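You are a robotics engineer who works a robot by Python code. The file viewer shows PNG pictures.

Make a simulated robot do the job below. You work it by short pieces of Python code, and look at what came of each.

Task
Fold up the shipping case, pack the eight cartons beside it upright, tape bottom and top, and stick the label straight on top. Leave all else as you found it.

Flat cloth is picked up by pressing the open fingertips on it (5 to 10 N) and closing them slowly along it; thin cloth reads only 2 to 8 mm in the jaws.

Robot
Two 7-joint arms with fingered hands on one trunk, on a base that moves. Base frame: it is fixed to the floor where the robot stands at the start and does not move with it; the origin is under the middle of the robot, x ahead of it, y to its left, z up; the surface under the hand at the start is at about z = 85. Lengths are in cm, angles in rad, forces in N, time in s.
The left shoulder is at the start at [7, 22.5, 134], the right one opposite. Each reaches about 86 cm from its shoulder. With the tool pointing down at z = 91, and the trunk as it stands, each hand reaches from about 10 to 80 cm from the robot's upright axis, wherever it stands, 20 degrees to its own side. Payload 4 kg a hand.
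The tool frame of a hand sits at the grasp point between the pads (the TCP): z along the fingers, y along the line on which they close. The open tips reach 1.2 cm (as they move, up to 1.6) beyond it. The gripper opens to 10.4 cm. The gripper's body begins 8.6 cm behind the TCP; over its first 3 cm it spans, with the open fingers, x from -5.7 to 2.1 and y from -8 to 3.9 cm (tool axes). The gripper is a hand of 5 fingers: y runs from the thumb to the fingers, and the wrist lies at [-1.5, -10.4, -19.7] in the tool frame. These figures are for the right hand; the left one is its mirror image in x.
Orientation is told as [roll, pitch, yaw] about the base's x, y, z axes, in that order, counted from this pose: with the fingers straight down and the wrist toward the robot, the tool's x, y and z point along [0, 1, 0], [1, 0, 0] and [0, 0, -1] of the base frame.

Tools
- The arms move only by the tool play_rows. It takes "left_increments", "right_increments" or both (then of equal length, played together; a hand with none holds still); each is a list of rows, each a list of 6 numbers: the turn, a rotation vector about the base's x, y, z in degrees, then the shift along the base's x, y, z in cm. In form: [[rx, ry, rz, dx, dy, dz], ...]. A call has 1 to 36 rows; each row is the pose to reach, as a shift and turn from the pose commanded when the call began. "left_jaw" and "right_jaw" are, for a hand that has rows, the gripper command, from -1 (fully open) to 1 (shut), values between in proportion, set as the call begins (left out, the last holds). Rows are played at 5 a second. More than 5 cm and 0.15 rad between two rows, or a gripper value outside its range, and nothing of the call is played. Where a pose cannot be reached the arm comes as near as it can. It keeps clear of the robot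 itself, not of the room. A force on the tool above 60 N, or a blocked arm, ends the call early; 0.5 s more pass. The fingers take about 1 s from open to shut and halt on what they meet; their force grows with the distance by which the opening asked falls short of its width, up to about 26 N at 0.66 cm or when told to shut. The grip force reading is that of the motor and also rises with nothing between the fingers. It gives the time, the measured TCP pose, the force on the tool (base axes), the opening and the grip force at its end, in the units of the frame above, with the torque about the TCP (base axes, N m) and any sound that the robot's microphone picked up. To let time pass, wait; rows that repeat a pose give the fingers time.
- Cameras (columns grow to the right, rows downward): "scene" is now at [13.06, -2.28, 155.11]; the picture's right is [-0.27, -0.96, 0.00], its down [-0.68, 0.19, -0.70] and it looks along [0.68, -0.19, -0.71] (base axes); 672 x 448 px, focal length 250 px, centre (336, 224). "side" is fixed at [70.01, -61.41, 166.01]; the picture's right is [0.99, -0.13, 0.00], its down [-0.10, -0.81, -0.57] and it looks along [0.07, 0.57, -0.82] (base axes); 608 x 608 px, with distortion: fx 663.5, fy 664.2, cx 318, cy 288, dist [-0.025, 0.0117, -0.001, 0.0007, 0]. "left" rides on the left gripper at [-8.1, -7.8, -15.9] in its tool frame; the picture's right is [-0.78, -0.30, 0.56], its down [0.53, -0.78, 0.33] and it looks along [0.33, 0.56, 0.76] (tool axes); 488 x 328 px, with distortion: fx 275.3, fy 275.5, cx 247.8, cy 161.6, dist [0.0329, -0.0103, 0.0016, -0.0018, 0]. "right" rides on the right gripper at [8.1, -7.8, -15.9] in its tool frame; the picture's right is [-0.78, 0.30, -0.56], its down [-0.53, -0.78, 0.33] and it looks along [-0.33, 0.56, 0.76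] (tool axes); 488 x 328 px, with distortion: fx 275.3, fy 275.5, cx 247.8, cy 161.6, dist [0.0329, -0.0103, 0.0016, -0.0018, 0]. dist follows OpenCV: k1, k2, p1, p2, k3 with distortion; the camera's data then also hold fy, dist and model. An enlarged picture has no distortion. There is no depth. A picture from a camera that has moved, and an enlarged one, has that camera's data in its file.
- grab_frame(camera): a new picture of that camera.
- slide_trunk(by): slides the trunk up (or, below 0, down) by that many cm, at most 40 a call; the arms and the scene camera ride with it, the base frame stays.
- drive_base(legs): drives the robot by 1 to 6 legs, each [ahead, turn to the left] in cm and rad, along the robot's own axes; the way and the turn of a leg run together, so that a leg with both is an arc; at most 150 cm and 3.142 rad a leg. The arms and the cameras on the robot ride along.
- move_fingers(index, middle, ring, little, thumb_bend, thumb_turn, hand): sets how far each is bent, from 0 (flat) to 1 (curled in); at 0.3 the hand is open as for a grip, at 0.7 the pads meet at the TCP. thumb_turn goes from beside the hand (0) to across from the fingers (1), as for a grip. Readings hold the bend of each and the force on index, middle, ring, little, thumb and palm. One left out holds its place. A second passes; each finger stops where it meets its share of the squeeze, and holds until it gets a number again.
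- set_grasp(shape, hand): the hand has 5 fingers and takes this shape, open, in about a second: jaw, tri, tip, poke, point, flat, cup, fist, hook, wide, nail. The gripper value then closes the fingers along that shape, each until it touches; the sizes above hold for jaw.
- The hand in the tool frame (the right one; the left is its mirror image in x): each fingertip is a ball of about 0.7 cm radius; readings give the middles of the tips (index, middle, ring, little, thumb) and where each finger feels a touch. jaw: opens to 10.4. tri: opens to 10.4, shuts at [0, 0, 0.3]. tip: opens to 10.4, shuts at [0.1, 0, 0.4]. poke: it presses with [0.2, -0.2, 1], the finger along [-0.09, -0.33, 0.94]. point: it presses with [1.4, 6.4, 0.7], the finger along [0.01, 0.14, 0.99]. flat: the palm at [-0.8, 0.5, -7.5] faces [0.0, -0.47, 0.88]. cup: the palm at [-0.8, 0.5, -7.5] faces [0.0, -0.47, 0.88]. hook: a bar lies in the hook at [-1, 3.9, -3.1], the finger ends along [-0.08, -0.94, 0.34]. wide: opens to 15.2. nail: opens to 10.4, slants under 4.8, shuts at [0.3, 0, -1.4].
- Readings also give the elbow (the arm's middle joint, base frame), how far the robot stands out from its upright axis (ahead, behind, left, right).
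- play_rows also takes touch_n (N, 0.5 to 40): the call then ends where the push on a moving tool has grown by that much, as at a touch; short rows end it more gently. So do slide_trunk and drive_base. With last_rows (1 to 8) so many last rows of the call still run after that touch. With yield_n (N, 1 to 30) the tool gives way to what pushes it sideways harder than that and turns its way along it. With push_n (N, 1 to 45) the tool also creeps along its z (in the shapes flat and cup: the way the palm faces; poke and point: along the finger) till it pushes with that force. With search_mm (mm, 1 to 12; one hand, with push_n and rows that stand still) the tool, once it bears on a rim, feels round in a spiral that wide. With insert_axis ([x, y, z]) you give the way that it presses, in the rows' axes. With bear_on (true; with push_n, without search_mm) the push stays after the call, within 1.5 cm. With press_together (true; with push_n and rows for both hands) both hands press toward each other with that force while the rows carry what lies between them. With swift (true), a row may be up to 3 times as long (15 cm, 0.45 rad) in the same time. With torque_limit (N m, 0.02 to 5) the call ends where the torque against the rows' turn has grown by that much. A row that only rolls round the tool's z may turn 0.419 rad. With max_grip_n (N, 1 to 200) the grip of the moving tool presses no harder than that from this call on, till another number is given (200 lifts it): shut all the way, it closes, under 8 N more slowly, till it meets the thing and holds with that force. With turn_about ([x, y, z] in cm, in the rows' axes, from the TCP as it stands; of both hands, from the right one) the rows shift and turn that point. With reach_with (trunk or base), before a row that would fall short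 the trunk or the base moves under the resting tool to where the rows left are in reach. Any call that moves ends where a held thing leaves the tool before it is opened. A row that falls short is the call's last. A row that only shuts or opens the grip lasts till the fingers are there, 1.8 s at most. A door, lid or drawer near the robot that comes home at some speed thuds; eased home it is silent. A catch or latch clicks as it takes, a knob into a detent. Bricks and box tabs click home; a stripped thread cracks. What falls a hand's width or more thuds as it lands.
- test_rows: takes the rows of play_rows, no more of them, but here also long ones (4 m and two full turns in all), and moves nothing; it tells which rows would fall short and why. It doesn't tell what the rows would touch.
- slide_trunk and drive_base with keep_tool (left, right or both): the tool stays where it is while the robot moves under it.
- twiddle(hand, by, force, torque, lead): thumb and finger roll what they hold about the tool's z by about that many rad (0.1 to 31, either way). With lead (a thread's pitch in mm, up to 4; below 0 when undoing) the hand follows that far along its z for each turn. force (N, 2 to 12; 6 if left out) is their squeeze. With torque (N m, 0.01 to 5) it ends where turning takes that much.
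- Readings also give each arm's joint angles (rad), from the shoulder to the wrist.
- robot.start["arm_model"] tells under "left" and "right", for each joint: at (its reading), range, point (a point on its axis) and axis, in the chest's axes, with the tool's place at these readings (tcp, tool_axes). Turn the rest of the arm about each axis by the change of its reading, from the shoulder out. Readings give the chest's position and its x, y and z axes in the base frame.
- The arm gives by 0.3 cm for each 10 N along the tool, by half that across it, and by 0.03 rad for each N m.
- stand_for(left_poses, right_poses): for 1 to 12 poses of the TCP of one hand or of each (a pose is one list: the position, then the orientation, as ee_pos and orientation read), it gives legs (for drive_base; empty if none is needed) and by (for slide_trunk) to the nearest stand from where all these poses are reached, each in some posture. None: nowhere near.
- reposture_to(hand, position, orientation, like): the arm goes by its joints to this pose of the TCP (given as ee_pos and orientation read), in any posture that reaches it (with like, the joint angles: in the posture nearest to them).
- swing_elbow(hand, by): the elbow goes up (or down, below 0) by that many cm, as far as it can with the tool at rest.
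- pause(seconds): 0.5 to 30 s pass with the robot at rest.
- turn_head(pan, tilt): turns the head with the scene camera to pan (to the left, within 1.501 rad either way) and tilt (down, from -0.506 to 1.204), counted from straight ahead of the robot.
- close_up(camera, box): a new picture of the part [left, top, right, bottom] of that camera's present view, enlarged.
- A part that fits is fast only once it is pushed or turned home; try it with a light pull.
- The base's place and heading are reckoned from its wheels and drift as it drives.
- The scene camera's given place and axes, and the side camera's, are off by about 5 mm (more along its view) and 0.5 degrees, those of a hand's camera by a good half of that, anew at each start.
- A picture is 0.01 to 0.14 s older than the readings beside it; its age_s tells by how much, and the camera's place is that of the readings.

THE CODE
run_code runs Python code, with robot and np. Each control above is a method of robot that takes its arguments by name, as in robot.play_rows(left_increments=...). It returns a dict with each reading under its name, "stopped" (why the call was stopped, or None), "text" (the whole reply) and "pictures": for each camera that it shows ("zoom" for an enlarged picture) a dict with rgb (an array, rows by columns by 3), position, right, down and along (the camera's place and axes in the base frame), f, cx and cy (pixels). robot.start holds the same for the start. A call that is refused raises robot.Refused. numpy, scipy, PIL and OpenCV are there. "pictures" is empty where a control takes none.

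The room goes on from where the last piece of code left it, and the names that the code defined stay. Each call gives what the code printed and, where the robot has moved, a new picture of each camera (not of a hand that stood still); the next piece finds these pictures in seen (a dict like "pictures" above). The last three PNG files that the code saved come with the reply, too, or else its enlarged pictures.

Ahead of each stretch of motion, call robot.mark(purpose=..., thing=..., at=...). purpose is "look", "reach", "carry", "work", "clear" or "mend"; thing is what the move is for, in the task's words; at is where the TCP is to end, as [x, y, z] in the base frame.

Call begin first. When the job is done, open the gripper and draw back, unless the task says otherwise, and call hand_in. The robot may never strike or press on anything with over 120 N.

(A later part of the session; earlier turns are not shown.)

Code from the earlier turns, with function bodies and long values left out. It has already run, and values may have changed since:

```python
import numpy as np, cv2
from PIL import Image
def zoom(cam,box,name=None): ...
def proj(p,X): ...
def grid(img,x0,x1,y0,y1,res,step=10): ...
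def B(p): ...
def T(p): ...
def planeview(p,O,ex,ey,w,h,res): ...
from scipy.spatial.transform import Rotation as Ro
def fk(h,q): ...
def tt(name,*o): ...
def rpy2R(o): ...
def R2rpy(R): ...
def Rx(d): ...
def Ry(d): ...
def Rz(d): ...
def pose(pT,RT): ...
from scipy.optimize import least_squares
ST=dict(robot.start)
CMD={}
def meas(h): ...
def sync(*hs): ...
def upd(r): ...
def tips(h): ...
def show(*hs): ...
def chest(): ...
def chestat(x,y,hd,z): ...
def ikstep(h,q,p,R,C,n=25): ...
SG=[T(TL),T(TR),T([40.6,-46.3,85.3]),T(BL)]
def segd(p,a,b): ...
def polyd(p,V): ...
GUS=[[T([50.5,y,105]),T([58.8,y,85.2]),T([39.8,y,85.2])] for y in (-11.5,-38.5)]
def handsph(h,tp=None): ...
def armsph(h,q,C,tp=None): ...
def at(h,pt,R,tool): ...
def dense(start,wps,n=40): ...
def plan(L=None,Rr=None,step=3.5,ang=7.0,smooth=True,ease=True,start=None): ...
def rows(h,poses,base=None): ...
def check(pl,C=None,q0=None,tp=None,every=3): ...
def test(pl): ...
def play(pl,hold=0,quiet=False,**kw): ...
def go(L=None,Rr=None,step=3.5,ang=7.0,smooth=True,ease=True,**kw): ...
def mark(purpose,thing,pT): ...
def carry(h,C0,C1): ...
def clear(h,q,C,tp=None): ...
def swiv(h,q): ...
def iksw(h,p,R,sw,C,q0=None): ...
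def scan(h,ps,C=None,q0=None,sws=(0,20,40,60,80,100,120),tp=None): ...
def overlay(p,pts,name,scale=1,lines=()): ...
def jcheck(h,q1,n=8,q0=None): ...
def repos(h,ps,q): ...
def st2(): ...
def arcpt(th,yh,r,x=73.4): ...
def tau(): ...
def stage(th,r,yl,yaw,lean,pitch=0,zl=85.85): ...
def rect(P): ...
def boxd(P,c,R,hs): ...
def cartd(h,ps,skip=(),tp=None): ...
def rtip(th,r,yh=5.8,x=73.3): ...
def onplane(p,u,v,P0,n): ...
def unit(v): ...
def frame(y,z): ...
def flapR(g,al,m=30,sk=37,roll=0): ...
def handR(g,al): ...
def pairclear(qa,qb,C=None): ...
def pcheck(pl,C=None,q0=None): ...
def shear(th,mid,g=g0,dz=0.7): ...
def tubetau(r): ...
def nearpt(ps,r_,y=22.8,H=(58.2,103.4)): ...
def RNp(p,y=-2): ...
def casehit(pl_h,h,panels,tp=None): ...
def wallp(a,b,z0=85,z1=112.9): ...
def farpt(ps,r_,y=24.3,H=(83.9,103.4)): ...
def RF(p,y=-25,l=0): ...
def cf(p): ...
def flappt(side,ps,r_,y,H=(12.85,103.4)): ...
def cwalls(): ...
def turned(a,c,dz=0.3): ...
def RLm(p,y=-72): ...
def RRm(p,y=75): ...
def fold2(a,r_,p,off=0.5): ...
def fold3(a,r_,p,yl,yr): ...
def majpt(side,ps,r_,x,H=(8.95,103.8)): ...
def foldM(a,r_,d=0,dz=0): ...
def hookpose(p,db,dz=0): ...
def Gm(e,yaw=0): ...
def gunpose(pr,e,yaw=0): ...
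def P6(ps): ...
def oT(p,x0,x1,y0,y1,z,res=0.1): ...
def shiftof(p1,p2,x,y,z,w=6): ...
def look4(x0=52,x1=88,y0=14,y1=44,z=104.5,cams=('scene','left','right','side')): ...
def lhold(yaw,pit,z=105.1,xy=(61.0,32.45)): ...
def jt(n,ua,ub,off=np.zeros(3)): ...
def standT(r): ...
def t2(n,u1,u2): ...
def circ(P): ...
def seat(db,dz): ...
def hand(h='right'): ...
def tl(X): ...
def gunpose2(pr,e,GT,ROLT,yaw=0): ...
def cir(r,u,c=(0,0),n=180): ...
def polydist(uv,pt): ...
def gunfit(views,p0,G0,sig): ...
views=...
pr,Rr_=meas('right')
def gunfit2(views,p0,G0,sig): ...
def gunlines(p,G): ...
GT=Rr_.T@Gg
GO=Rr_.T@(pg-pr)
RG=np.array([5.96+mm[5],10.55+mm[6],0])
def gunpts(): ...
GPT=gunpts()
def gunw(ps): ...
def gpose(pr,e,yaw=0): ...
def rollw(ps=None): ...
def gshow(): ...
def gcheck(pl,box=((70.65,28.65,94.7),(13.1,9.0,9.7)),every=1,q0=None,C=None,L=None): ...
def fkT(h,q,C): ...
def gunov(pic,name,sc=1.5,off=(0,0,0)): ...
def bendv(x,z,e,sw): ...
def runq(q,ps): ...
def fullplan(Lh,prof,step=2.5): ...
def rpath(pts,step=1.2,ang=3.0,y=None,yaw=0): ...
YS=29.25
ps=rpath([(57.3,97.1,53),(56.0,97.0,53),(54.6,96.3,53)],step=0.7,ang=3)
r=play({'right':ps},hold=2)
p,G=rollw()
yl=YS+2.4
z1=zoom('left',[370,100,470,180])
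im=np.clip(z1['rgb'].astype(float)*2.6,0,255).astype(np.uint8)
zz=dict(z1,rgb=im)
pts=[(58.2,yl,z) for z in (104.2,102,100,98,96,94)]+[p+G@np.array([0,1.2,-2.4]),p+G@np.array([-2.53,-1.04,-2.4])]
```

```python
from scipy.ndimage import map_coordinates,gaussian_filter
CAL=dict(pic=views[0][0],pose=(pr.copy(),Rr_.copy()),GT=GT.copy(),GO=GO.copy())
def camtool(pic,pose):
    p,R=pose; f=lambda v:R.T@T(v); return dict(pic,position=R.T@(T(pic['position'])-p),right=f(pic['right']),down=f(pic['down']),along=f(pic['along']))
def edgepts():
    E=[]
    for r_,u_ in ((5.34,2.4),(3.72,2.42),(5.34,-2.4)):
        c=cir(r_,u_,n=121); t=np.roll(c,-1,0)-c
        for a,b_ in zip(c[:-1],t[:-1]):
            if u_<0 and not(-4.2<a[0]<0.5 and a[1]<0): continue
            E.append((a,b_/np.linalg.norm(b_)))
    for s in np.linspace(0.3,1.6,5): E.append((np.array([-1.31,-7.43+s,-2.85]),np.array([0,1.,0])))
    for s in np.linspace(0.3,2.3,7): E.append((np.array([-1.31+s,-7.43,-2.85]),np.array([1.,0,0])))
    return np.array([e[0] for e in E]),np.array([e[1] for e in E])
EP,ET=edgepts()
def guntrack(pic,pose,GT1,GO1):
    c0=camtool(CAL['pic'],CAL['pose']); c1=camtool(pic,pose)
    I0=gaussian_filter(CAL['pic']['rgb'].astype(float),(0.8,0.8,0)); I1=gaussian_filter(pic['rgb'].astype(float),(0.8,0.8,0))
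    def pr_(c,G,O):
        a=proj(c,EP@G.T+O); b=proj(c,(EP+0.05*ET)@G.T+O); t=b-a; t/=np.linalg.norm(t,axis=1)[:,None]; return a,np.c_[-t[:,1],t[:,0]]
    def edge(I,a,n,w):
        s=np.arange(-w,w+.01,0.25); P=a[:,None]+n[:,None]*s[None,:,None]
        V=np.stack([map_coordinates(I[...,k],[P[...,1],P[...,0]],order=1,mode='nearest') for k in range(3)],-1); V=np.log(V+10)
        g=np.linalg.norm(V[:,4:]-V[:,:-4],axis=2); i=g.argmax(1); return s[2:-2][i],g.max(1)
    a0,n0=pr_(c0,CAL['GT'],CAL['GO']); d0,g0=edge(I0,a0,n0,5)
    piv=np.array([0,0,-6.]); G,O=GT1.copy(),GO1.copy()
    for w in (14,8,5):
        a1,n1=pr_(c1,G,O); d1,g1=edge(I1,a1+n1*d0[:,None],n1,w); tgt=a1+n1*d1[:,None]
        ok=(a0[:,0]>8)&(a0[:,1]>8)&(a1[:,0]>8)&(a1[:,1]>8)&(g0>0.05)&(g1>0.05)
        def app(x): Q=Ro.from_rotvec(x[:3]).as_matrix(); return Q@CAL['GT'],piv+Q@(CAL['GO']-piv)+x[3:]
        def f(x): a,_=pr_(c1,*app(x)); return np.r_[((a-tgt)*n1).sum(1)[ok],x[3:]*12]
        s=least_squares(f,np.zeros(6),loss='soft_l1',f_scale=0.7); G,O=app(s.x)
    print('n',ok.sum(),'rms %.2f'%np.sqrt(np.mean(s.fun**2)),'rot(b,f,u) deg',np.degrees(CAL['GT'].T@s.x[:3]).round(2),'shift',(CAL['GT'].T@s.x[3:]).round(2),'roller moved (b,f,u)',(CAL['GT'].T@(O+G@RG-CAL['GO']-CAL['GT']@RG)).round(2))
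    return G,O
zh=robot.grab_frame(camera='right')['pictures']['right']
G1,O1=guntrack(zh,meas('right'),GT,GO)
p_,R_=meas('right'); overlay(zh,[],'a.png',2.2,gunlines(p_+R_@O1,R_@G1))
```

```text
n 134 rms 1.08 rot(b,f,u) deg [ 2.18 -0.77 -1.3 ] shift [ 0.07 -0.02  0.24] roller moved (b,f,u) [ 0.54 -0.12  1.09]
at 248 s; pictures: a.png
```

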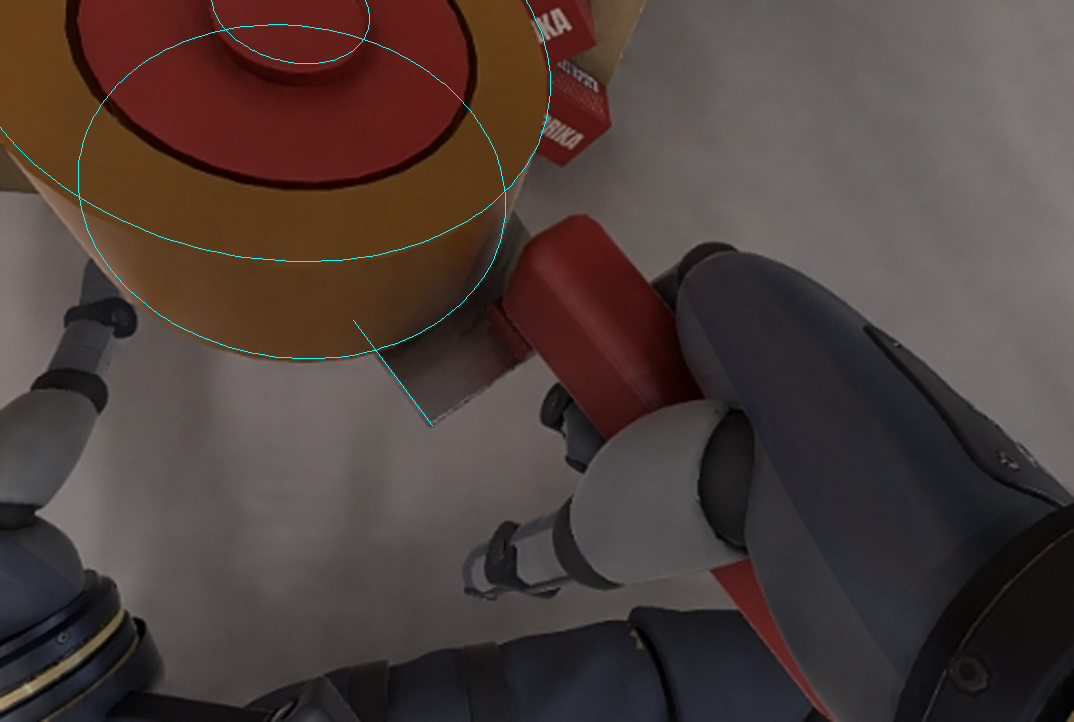

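```python
GT,GO=G1,O1; ROLT=GO+GT@RG; YS=28.65; gshow()
zl=robot.grab_frame(camera='left')['pictures']['left']
Image.fromarray(grid(np.clip(oT(zl,52,66,18,40,104.2,0.025)*1.8,0,255).astype(np.uint8),52,66,18,40,0.025,1)).save('b.png')
p0=rollw(CMD['right'])[0]
ps=rpath([(p0[0],p0[2],54),(54.8,99.5,42),(55.3,102.4,32),(56.6,103.2,30),(57.7,103.3,30)],step=1.0,ang=4)
pL,RL=CMD['left']; pl={'right':ps,'left':[(pL+[0,0,-0.25],RL)]*len(ps)}; test(pl)
mark('mend','tape leg on the near wall',ps[-1][0])
r=play(pl,hold=3); gshow(); print([l for l in r['text'].split('\n') if 'mean' in l or 'sound' in l])
z1=zoom('left',[330,50,488,190],'a.png')
```

```text
roller [53.9  28.16 96.14] e 54.0 u [-0.01 -1.    0.04] cmd [54.09 28.16 96.07]
TEST: every row is in reach
["left joints allow a turn about the tool's z of: [0.524, -1.047]", "right joints allow a turn about the tool's z of: [3.491, -0.698]"]
right p [ 41.89  34.78 117.61] rpy [-158.   82.   95.] F [-3.3  0.3 -3.5] Tq [ 0.25  0.75 -0.19] w 3.86 ff [11.2, 9.5, 7.0, 12.9, 24.1, 38.3] elb [ 64.   5. 130.] q [ 1.15  0.23 -2.    2.27 -0.15 -1.49 -1.43]
left p [ 64.32  38.2  105.51] rpy [  0.  -0. -54.] F [ 1.5  0.1 10.3] Tq [-0.4  -0.37  0.05] w 8.2 ff [0.0, 10.2, 0.0, 0.0, 0.0, 0.1] elb [ 29.  44. 124.] q [ 0.9   0.11 -0.83  1.01  1.24 -1.31 -1.08]
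roller [ 56.98  28.44 103.24] e 30.5 u [-0.01 -1.    0.  ] cmd [ 57.7   28.65 103.3 ]
['left_mean force: [1.05, -0.67, 10.11]', 'right_mean force: [-3.17, 1.1, -4.16]']
at 251 s; pictures: scene, right, side, b.png, a.png
```

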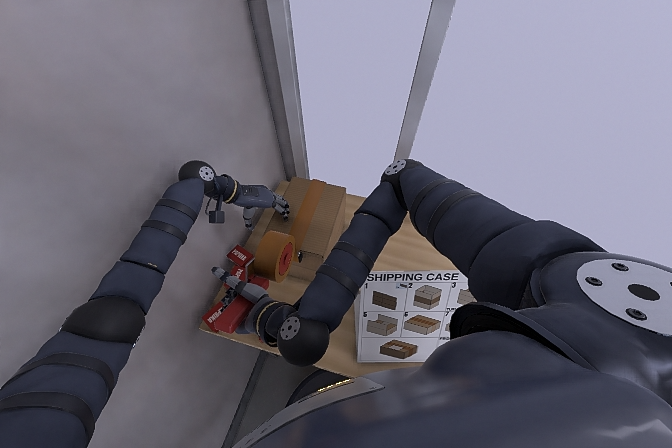

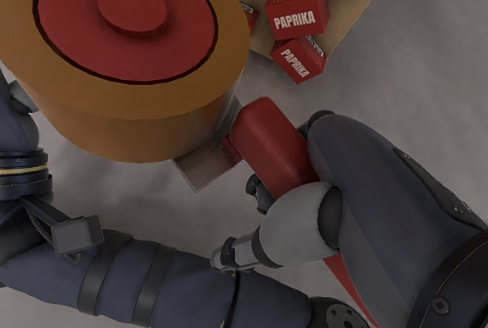

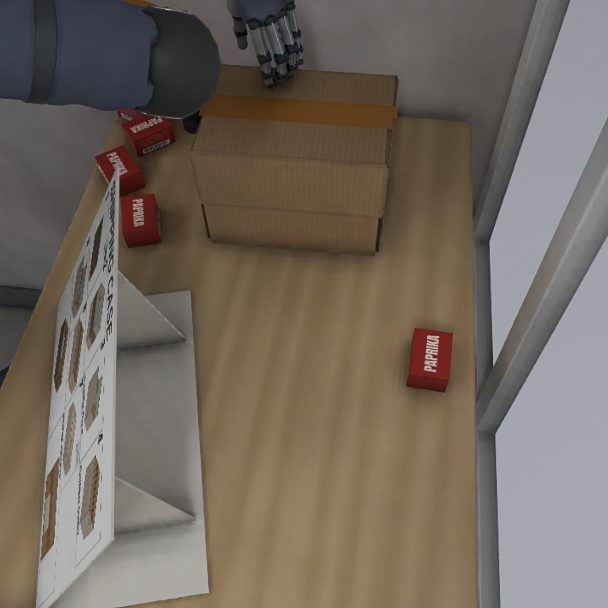

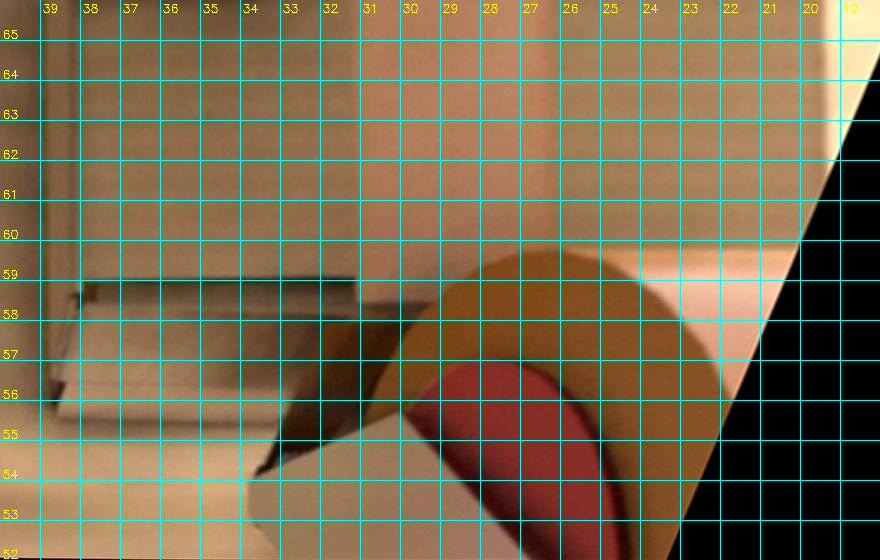

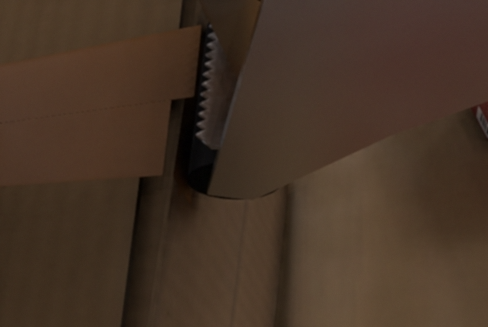

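```python
YS=28.85
ps=rpath([(57.7,103.3,30),(58.15,103.35,30),(58.2,103.0,30),(58.2,98.5,30)],step=0.45,ang=4)
r=play({'right':ps},hold=3); gshow(); show('left'); print([l for l in r['text'].split('\n') if 'mean' in l or 'sound' in l])
def br(p,name,k=2.2,sc=2): Image.fromarray(cv2.resize(np.clip(p['rgb'].astype(float)*k,0,255).astype(np.uint8),None,fx=sc,fy=sc,interpolation=cv2.INTER_CUBIC)).save(name)
z1=zoom('left',[345,60,475,180]); br(z1,'a.png'); z2=zoom('scene',[265,230,330,285]); br(z2,'b.png',1.6,1.5)
```

```text
["right joints allow a turn about the tool's z of: [1.222, -0.873]", 'heard: rip']
right p [ 42.47  34.92 112.91] rpy [-153.   82.  100.] F [-4.9 -0.3 -2. ] Tq [ 0.17  1.04 -0.36] w 3.81 ff [13.4, 9.5, 7.3, 13.3, 34.1, 46.4] elb [ 64.   4. 128.] q [ 1.09  0.24 -2.07  2.16 -0.25 -1.4  -1.38]
roller [57.35 28.56 98.33] e 31.3 u [-0.01 -1.    0.  ] cmd [58.2  28.85 98.5 ]
left p [ 64.37  38.2  105.5 ] rpy [  0.  -0. -54.] F [ 2.4 -0.3  9.4] Tq [-0.37 -0.43  0.07] w 8.23 ff [0.0, 9.8, 0.0, 0.1, 0.0, 0.1] elb [ 29.  44. 124.] q [ 0.9   0.11 -0.83  1.01  1.24 -1.31 -1.08]
['left_mean force: [2.16, -1.3, 9.98]', 'right_mean force: [-5.23, 1.59, -3.46]']
at 254 s; pictures: scene, right, side, a.png, b.png
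```

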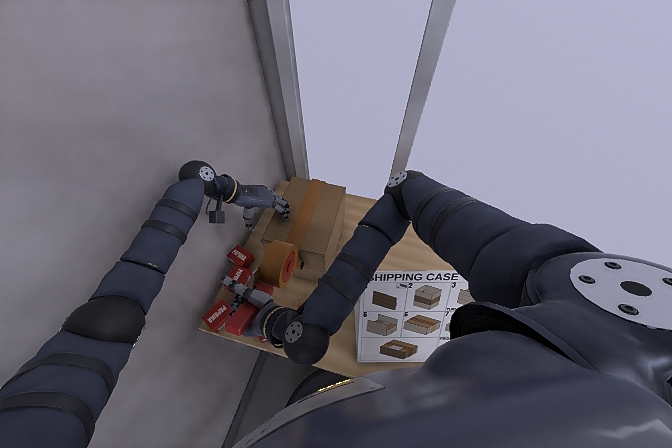

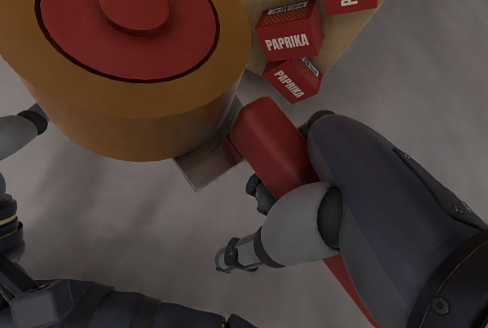

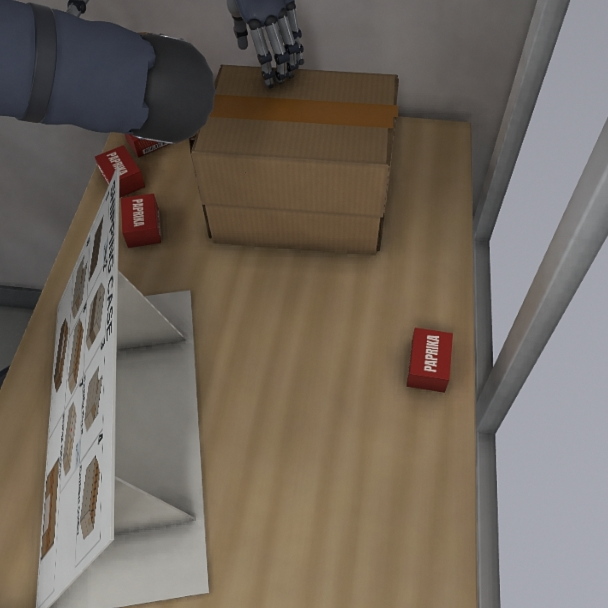

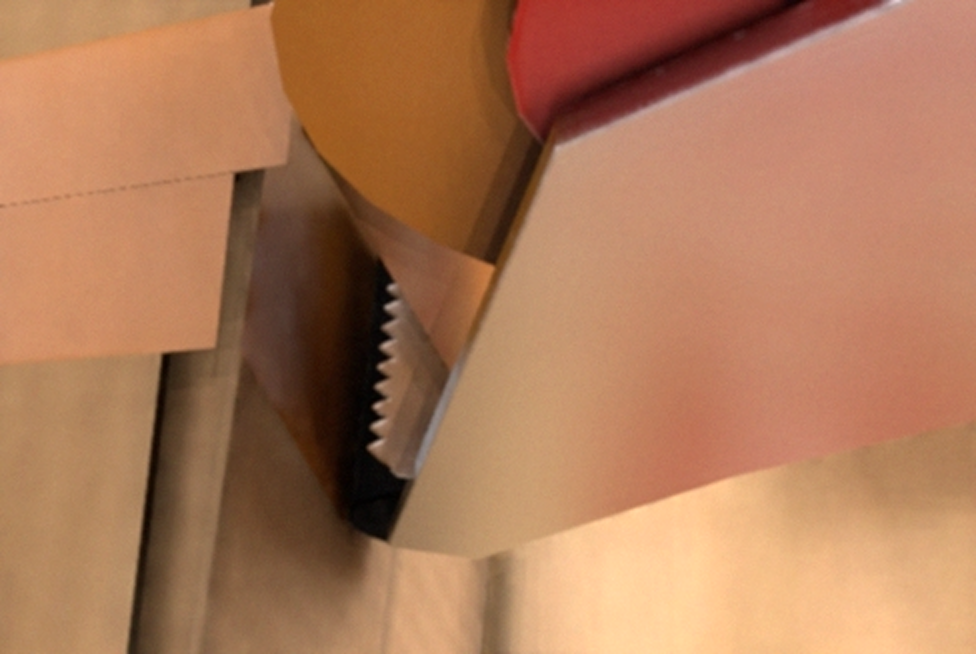

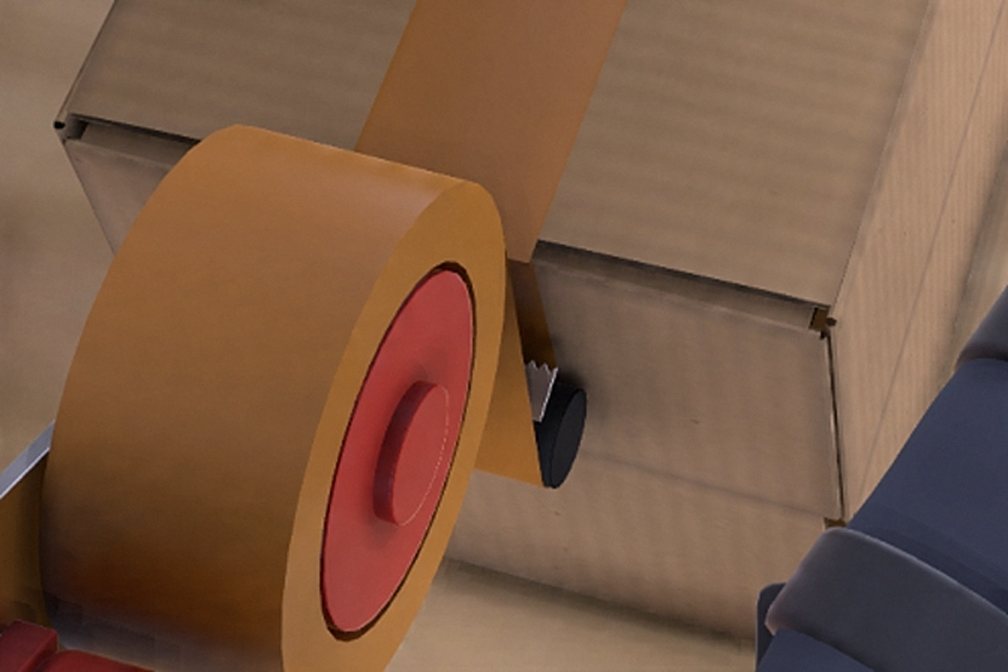

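```python
ps=rpath([(58.2,98.5,30),(58.25,98.4,47),(57.9,98.4,57)],step=0.5,ang=3); gcheck({'right':ps},every=3,box=((71.3,28.65,94.7),(13.1,9.0,9.7))); test({'right':ps})
mark('work','cut the tape',ps[-1][0])
r=play({'right':ps},hold=3); gshow(); show('left'); print([l for l in r['text'].split('\n') if 'mean' in l or 'sound' in l])
z1=zoom('left',[335,60,465,180]); br(z1,'a.png')
```

```text
0 [58.2 28.8 98.5] err0.0 case -1.2/-0.5 gun-L 7.9 arms (7.9, 11, 31) xmax 70 sign 9.2(18)  Lwall  2.6(17)  [ 1.1  0.3 -2.1  2.2 -0.2 -1.3 -1.4]
3 [58.2 28.8 98.4] err0.0 case -1.2/-1.0 gun-L 6.4 arms (4.9, 18, 31) xmax 72 sign 8.7(18)  Lwall  2.6(17)  [ 1.2  0.4 -2.   2.2 -0.1 -1.2 -1.3]
6 [58.1 28.8 98.4] err0.0 case -1.0/-1.2 gun-L 5.2 arms (2.3, 18, 31) xmax 74 sign 9.0(18)  Lwall  2.6(17)  [ 1.3  0.5 -1.9  2.3 -0.  -1.  -1.2]
8 [57.9 28.8 98.4] err0.0 case -0.9/-1.3 gun-L 4.5 arms (1.4, 18, 31) xmax 75 sign 9.5(18)  Lwall  2.6(17)  [ 1.3  0.6 -1.9  2.3  0.1 -0.8 -1.2]
TEST: every row is in reach
["right joints allow a turn about the tool's z of: [3.665, -1.745]", 'heard: snap']
right p [ 50.03  34.97 118.15] rpy [-88.  61. 163.] F [-7.6  0.3  0. ] Tq [-0.02  0.94 -0.44] w 3.82 ff [14.8, 9.4, 7.3, 13.1, 34.6, 47.1] elb [ 70.  -6. 135.] q [ 1.29  0.6  -1.88  2.27  0.11 -0.85 -1.21]
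roller [56.78 28.52 98.48] e 57.9 u [-0.01 -1.    0.01] cmd [57.9  28.85 98.4 ]
left p [ 64.33  38.19 105.5 ] rpy [  0.  -0. -54.] F [ 2.7 -0.7  9.5] Tq [-0.33 -0.35  0.1 ] w 8.15 ff [0.0, 9.4, 0.1, 0.0, 0.1, 0.1] elb [ 29.  44. 124.] q [ 0.9   0.11 -0.83  1.01  1.23 -1.31 -1.08]
['left_mean force: [3.49, -1.0, 9.31]', 'right_mean force: [-7.68, 1.02, 0.24]']
at 257 s; pictures: scene, right, side, a.png
```

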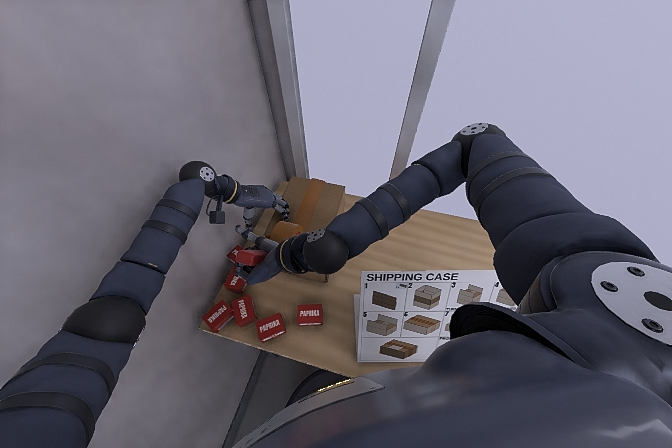

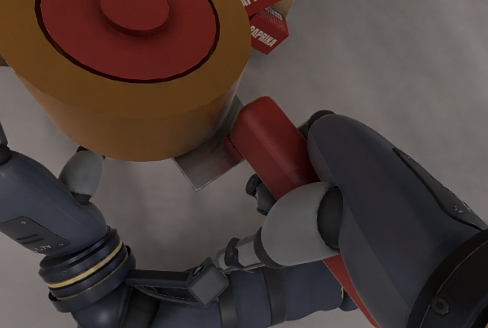

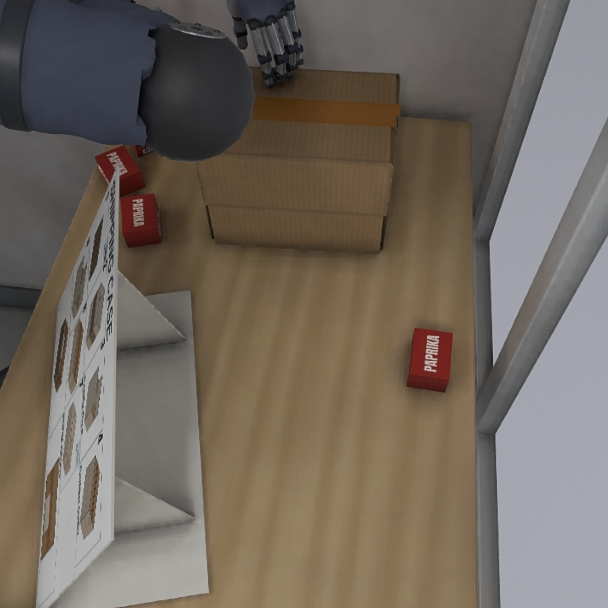

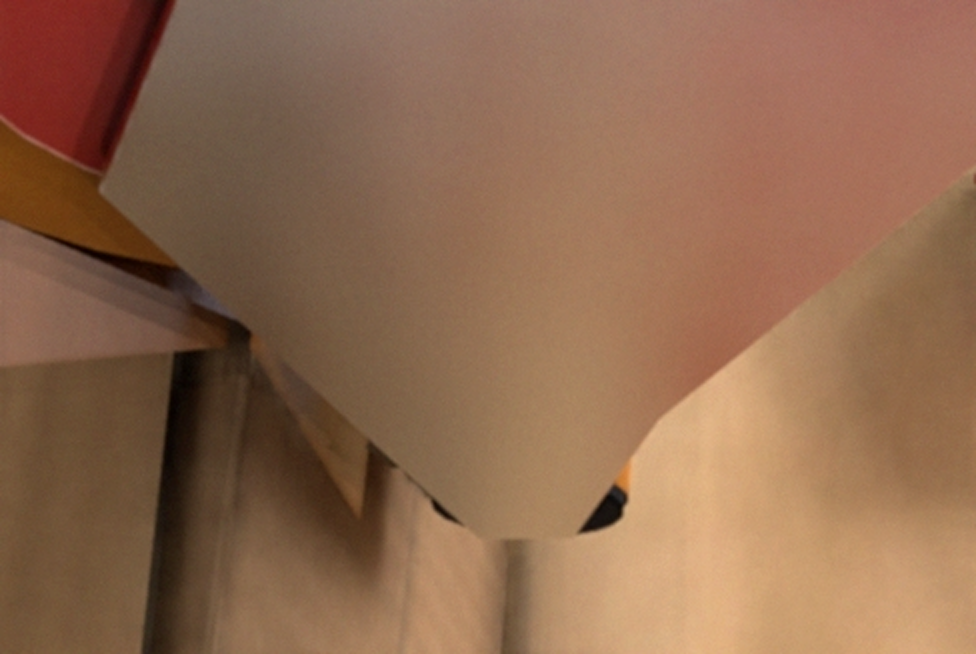

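```python
zh=robot.grab_frame(camera='right')['pictures']['right']
C=chest(); qn=np.array(ST['right_joint angles'])
def relpose(tilt,roll=0,dz=0,xy=(85.7,-17.15),psi=9.7):
    G=Rz(psi)@Rx(-tilt)@Ry(-roll); R=G@GT.T; P=GPT@G.T
    o=np.array([xy[0],xy[1],85.0-P[:,2].min()+dz]); return o-R@GO,R
for tilt,roll in ((11,0),(11,8),(8,12),(13,5)):
    ps=relpose(tilt,roll); P=gunw(ps); print(tilt,roll,'tcp',ps[0].round(1),'rpy',np.degrees(R2rpy(ps[1])).round(0),'low',P[P[:,2].argmin()].round(1),'wrist',(ps[0]+ps[1]@[-1.5,-10.4,-19.7]).round(0))
    J=np.array([[0.6,3,0.9],[-1.1,3,0.9],[-2.8,3,0.5],[-4.3,3,-0.8],[0.6,5.9,0.3],[-1.1,5.9,0.4],[0,-3,0.75],[0,-6,0.2]]); print('   tips z',(J@ps[1].T+ps[0])[:,2].round(1))
    q,er=iksw('right',*ps,120,C,[0.5,1.3,-1.4,1.1,2.0,-0.4,-0.4]); print('   ',round(er,2),clear('right',q,C),q.round(1))
```

```text
11 0 tcp [ 88.7 -27.7  85.5] rpy [ 6. 14. 38.] low [89.9 -5.3 85. ] wrist [ 87. -34. 107.]
   tips z [84.  83.8 84.  85.1 83.9 83.6 85.5 86.7]
    0.08 sign 5.1(10) wall 58.0(0) elb [ 62. -22. 125.] [ 0.5  0.9 -1.2  0.1  2.6 -0.8 -1.3]
11 8 tcp [ 89.6 -27.5  85. ] rpy [ 3.  7. 38.] low [89.4 -5.4 85. ] wrist [ 85. -34. 106.]
   tips z [83.8 83.7 84.  85.2 84.  83.8 84.6 85.5]
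    0.06 sign 3.8(11) wall 58.0(0) elb [ 61. -22. 125.] [ 0.5  0.9 -1.2  0.1  2.8 -0.8 -1.5]
8 12 tcp [ 89.9 -27.2  84.3] rpy [ 3.  2. 39.] low [ 81.7 -14.9  85. ] wrist [ 84. -35. 104.]
   tips z [83.4 83.3 83.6 84.8 83.9 83.7 83.7 84.3]
    0.09 sign 2.6(11) wall 58.0(0) elb [ 61. -23. 124.] [ 0.4  0.9 -1.1  0.2  2.8 -0.8 -1.6]
13 5 tcp [ 89.3 -27.7  85.9] rpy [ 2. 10. 38.] low [89.3 -5.6 85. ] wrist [ 85. -34. 107.]
   tips z [84.5 84.5 84.8 86.  84.6 84.4 85.7 86.8]
    0.03 sign 4.9(10) wall 58.0(0) elb [ 62. -22. 125.] [ 0.5  0.9 -1.2  0.1  2.7 -0.8 -1.4]
at 257 s; pictures: none, as the robot has not moved
```

```python
rel=relpose(17,4,0,(85.2,-15.6),0); print(rel[0].round(1),np.degrees(R2rpy(rel[1])).round(0),(J@rel[1].T+rel[0])[:,2].round(1),rollw(rel)[0].round(1))
up=(rel[0]+[0,0,5],rel[1])
qt,er=iksw('right',*up,115,C,[0.5,1.3,-1.4,1.1,2.0,-0.4,-0.4]); print(er,qt.round(2),clear('right',qt,C))
b1=gpose((55.0,YS,99.0),55); b2=gpose((53.5,27.5,104),50)
qb,_,_=ikstep('right',qn,*b1,C); qb,_,_=ikstep('right',qb,*b2,C)
ts=np.linspace(0,1,9); PS=[fkT('right',qb+(qt-qb)*t,C) for t in ts]
for t,ps in zip(ts,PS): p,G=rollw(ps); print(round(t,2),'tcp',ps[0].round(0),'roller',p.round(0),'f',G[:,1].round(2),'u',G[:,2].round(2))
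```

```text
[ 86.8 -26.8  87.5] [-1. 13. 27.] [85.9 86.  86.4 87.7 85.9 85.8 87.4 88.6] [91.1 -5.5 87.7]
2.296688007423906e-09 [-0.05  1.28 -0.57  1.02  1.86 -0.49 -0.46] sign 8.4(13) wall 58.0(0) elb [ 58. -33. 133.]
0.0 tcp [ 44.  34. 123.] roller [ 53.  27. 104.] f [ 0.64  0.   -0.77] u [ 0. -1.  0.]
0.12 tcp [ 51.  33. 115.] roller [52. 22. 96.] f [ 0.34 -0.3  -0.89] u [-0.27 -0.94  0.21]
0.25 tcp [ 57.  30. 107.] roller [48. 18. 92.] f [-0.09 -0.47 -0.88] u [-0.45 -0.77  0.45]
0.38 tcp [ 62.  24. 100.] roller [45. 15. 89.] f [-0.51 -0.44 -0.74] u [-0.53 -0.51  0.68]
0.5 tcp [66. 16. 94.] roller [45. 15. 89.] f [-0.82 -0.2  -0.53] u [-0.49 -0.24  0.84]
0.62 tcp [71.  7. 90.] roller [51. 15. 89.] f [-0.92  0.18 -0.36] u [-0.36  0.    0.93]
0.75 tcp [75. -4. 88.] roller [61. 13. 88.] f [-0.77  0.58 -0.28] u [-0.22  0.17  0.96]
0.88 tcp [ 81. -15.  89.] roller [76.  6. 89.] f [-0.43  0.86 -0.28] u [-0.11  0.26  0.96]
1.0 tcp [ 87. -27.  93.] roller [91. -5. 93.] f [-0.    0.96 -0.29] u [-0.07  0.29  0.95]
at 257 s; pictures: none, as the robot has not moved
```

```python
TP=[PS[0][0],(51,31,130),(63,24,131.5),(76,15,128),(85.5,6,120),(89,-4,111),(89,-13,103),(88,-21,97.5),up[0]]
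W=[b1,b2]+[(np.array(TP[i],float),PS[i][1]) for i in range(1,9)]
plR=plan(None,W,step=4.0,ang=8.3); n=len(plR['right']); print(n); BOX=((72.0,28.7,94.7),(13.3,9.2,9.7)); gcheck(plR,every=3,box=BOX)
print([round(float(np.min([polyd(gunw(ps),SG)]+[polyd(gunw(ps),g) for g in GUS])),1) for ps in plR['right']]); print([round(float(gunw(ps)[:,2].min()),0) for ps in plR['right']])
test({'right':plR['right'][:20]})
```

```text
31
0 [56.1 28.8 98.7] err0.0 case 1.4/1.1 gun-L 5.7 arms (2.2, 18, 31) xmax 74 sign 9.4(18)  Lwall  2.7(17)  [ 1.3  0.6 -1.9  2.3  0.1 -0.9 -1.2]
3 [ 51.9  24.4 107. ] err0.0 case 5.7/6.8 gun-L 9.4 arms (8.5, 12, 31) xmax 74 sign 17.3(18)  Lwall  2.7(17)  [ 1.4  0.4 -1.7  2.5  0.4 -1.3 -1.2]
6 [ 52.2  17.7 112.4] err0.0 case 8.2/9.7 gun-L 12.7 arms (12.5, 18, 31) xmax 76 sign 23.1(18)  Lwall  2.7(17)  [ 1.5  0.7 -1.4  2.4  1.  -1.3 -1.1]
9 [ 54.8  10.9 116.1] err0.0 case 12.3/12.7 gun-L 19.6 arms (19.4, 18, 25) xmax 75 sign 23.8(24)  Lwall  2.7(17)  [ 1.5  1.  -1.3  2.3  1.4 -1.2 -1.3]
12 [ 58.5   6.9 117.2] err0.0 case 15.3/15.6 gun-L 24.0 arms (25.1, 24, 25) xmax 78 sign 25.2(24)  Lwall  2.7(17)  [ 1.5  1.2 -1.3  2.   1.6 -1.2 -1.4]
15 [ 62.7   5.3 116.1] err0.0 case 15.7/16.2 gun-L 27.4 arms (28.7, 24, 25) xmax 87 sign 25.2(7)  Lwall  2.7(17)  [ 1.4  1.2 -1.3  1.7  1.7 -1.3 -1.4]
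18 [ 66.5   4.7 112.6] err0.0 case 14.6/15.3 gun-L 27.4 arms (34.0, 0, 0) xmax 94 sign 23.8(7)  Lwall  2.7(17)  [ 1.3  1.2 -1.4  1.4  1.8 -1.2 -1.4]
21 [ 70.5   4.3 107.4] err0.0 case 14.3/15.4 gun-L 28.0 arms (34.0, 0, 0) xmax 96 sign 21.9(18)  Lwall  2.7(17)  [ 1.1  1.3 -1.4  1.2  1.9 -1.1 -1.2]
24 [ 76.8   3.  101.7] err0.0 case 14.9/17.3 gun-L 30.1 arms (34.0, 0, 0) xmax 96 sign 18.3(18)  Lwall  2.7(17)  [ 1.   1.3 -1.5  1.1  2.1 -0.9 -1.1]
27 [84.4 -0.7 96.7] err0.0 case 18.4/21.4 gun-L 36.9 arms (34.0, 0, 0) xmax 96 sign 14.6(13)  Lwall  2.7(17)  [ 0.8  1.4 -1.5  1.   2.3 -0.6 -0.9]
30 [91.1 -5.5 92.7] err0.0 case 23.8/25.5 gun-L 44.9 arms (34.0, 0, 0) xmax 94 sign 10.4(14)  Lwall  2.7(17)  [ 0.6  1.4 -1.6  1.   2.4 -0.3 -0.7]
[16.9, 16.5, 15.4, 12.9, 10.5, 8.2, 5.9, 3.9, 3.5, 3.6, 4.3, 4.9, 5.6, 6.3, 6.9, 7.6, 8.1, 8.6, 9.4, 10.5, 11.7, 13.3, 14.3, 15.1, 16.0, 17.0, 18.0, 17.6, 17.1, 16.9, 16.8]
[98.0, 100.0, 103.0, 106.0, 108.0, 110.0, 111.0, 112.0, 113.0, 114.0, 114.0, 115.0, 115.0, 115.0, 114.0, 113.0, 112.0, 111.0, 110.0, 108.0, 107.0, 105.0, 103.0, 101.0, 99.0, 97.0, 96.0, 94.0, 92.0, 91.0, 90.0]
TEST: every row is in reach
at 257 s; pictures: scene, side
```

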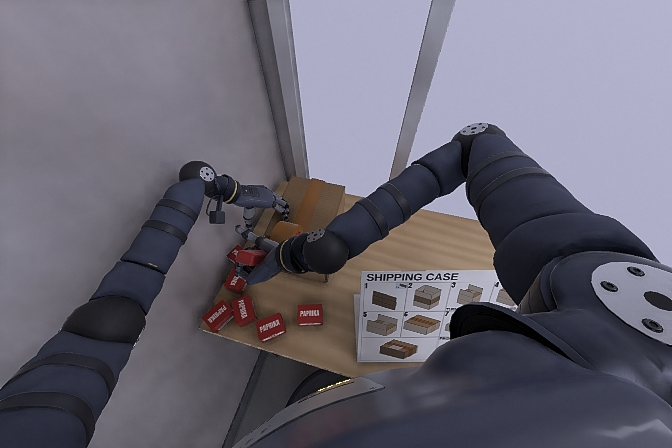

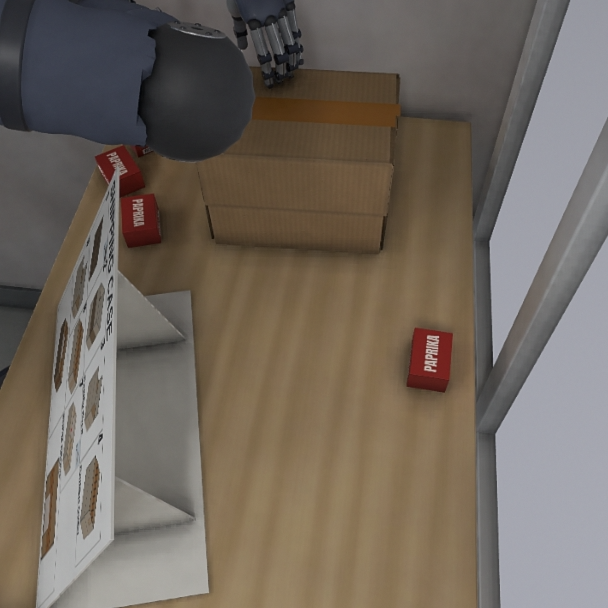

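```python
TP=[PS[0][0],(52,34,131),(64.5,28.5,132.5),(77,18,128.5),(85.5,7,120),(89,-4,111),(89,-13,103),(88,-21,97.5),up[0]]
W=[b1,b2]+[(np.array(TP[i],float),PS[i][1]) for i in range(1,9)]
plR=plan(None,W,step=4.0,ang=8.3); gcheck({'right':plR['right'][:18]},every=3,box=BOX)
print([round(float(np.min([polyd(gunw(ps),SG)]+[polyd(gunw(ps),g) for g in GUS])),1) for ps in plR['right']]); test({'right':plR['right'][:18]})
mark('carry','tape gun',rel[0])
r=play({'right':plR['right'][:18]}); gshow(); show('left')
plR2={'right':plR['right'][18:]}; gcheck(plR2,every=4,box=BOX); test(plR2)
z2=zoom('scene',[255,175,365,295]); br(z2,'b.png',1.4,1.5); z3=zoom('side',[180,50,420,270],'c.png'); z1=zoom('left',[290,20,470,200]); br(z1,'a.png')
```

```text
0 [56.1 28.8 98.7] err0.0 case 1.4/1.0 gun-L 5.7 arms (2.2, 18, 31) xmax 74 sign 9.4(18)  Lwall  2.7(17)  [ 1.3  0.6 -1.9  2.3  0.1 -0.9 -1.2]
3 [ 52.2  25.5 107.3] err0.0 case 5.6/6.8 gun-L 8.4 arms (7.6, 12, 31) xmax 74 sign 17.7(18)  Lwall  2.7(17)  [ 1.4  0.4 -1.7  2.4  0.4 -1.3 -1.2]
6 [ 53.4  21.7 113.3] err0.0 case 8.4/9.8 gun-L 9.5 arms (11.4, 18, 31) xmax 76 sign 24.6(18)  Lwall  2.7(17)  [ 1.5  0.6 -1.4  2.3  1.  -1.2 -1.2]
9 [ 56.2  15.6 117.1] err0.0 case 10.8/11.9 gun-L 16.3 arms (17.3, 18, 25) xmax 76 sign 26.9(5)  Lwall  2.7(17)  [ 1.6  0.8 -1.3  2.1  1.4 -1.2 -1.3]
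12 [ 59.3  10.5 117.8] err0.0 case 13.4/13.9 gun-L 20.9 arms (23.6, 24, 25) xmax 78 sign 26.3(5)  Lwall  2.7(17)  [ 1.5  1.  -1.3  1.9  1.6 -1.3 -1.4]
15 [ 62.4   7.4 116.7] err0.0 case 14.6/15.0 gun-L 25.2 arms (26.9, 24, 25) xmax 86 sign 25.3(6)  Lwall  2.7(17)  [ 1.4  1.2 -1.3  1.7  1.7 -1.3 -1.4]
17 [ 64.4   5.9 114.8] err0.0 case 14.5/15.1 gun-L 26.6 arms (30.6, 24, 25) xmax 91 sign 24.4(7)  Lwall  2.7(17)  [ 1.4  1.2 -1.4  1.5  1.8 -1.2 -1.4]
[16.9, 16.3, 15.7, 14.0, 12.5, 11.2, 9.9, 8.2, 7.1, 6.9, 6.9, 7.0, 7.2, 7.6, 7.9, 8.1, 8.3, 8.5, 8.9, 9.7, 10.8, 11.9, 13.6, 14.3, 15.2, 16.1, 17.1, 18.1, 17.6, 17.1, 16.9, 16.8]
TEST: every row is in reach
["right joints allow a turn about the tool's z of: [3.665, -2.269]"]
right p [ 85.05   6.73 120.01] rpy [-16.  18. 128.] F [-0.4  0.6 -4.5] Tq [ 0.14 -0.42  0.02] w 3.81 ff [10.8, 9.9, 7.7, 13.3, 33.6, 37.8] elb [ 67. -25. 141.] q [ 1.3   1.21 -1.28  1.58  1.72 -1.27 -1.36]
roller [ 63.95   5.7  114.69] e 146.9 u [-0.49 -0.23  0.84] cmd [ 64.41   5.89 114.77]
left p [ 64.17  38.37 105.47] rpy [  0.  -0. -54.] F [-0.9  0.1 11.5] Tq [-0.41 -0.38 -0.07] w 8.23 ff [0.0, 11.2, 0.1, 0.0, 0.0, 0.0] elb [ 29.  44. 124.] q [ 0.89  0.11 -0.82  1.01  1.23 -1.32 -1.08]
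0 [ 65.5   5.5 113.5] err0.0 case 14.3/14.9 gun-L 26.9 arms (33.1, 24, 24) xmax 92 sign 23.3(7)  Lwall  2.5(17)  [ 1.3  1.2 -1.3  1.5  1.8 -1.2 -1.4]
4 [ 70.7   4.2 107.2] err0.0 case 14.3/15.4 gun-L 28.2 arms (34.0, 0, 0) xmax 96 sign 21.3(9)  Lwall  2.5(17)  [ 1.1  1.3 -1.4  1.2  1.9 -1.1 -1.2]
8 [79.3  1.9 99.9] err0.0 case 15.9/18.5 gun-L 32.2 arms (34.0, 0, 0) xmax 96 sign 17.1(18)  Lwall  2.5(17)  [ 0.8  1.3 -1.4  1.1  2.1 -0.8 -1. ]
12 [89.8 -4.4 93.4] err0.0 case 22.5/24.5 gun-L 43.4 arms (34.0, 0, 0) xmax 94 sign 11.1(13)  Lwall  2.5(17)  [ 0.6  1.4 -1.5  1.   2.4 -0.4 -0.7]
13 [91.1 -5.5 92.7] err0.0 case 23.8/25.5 gun-L 45.1 arms (34.0, 0, 0) xmax 94 sign 10.3(14)  Lwall  2.5(17)  [ 0.6  1.4 -1.5  1.   2.4 -0.3 -0.7]
TEST: every row is in reach
at 261 s; pictures: scene, right, side, b.png, c.png, a.png
```

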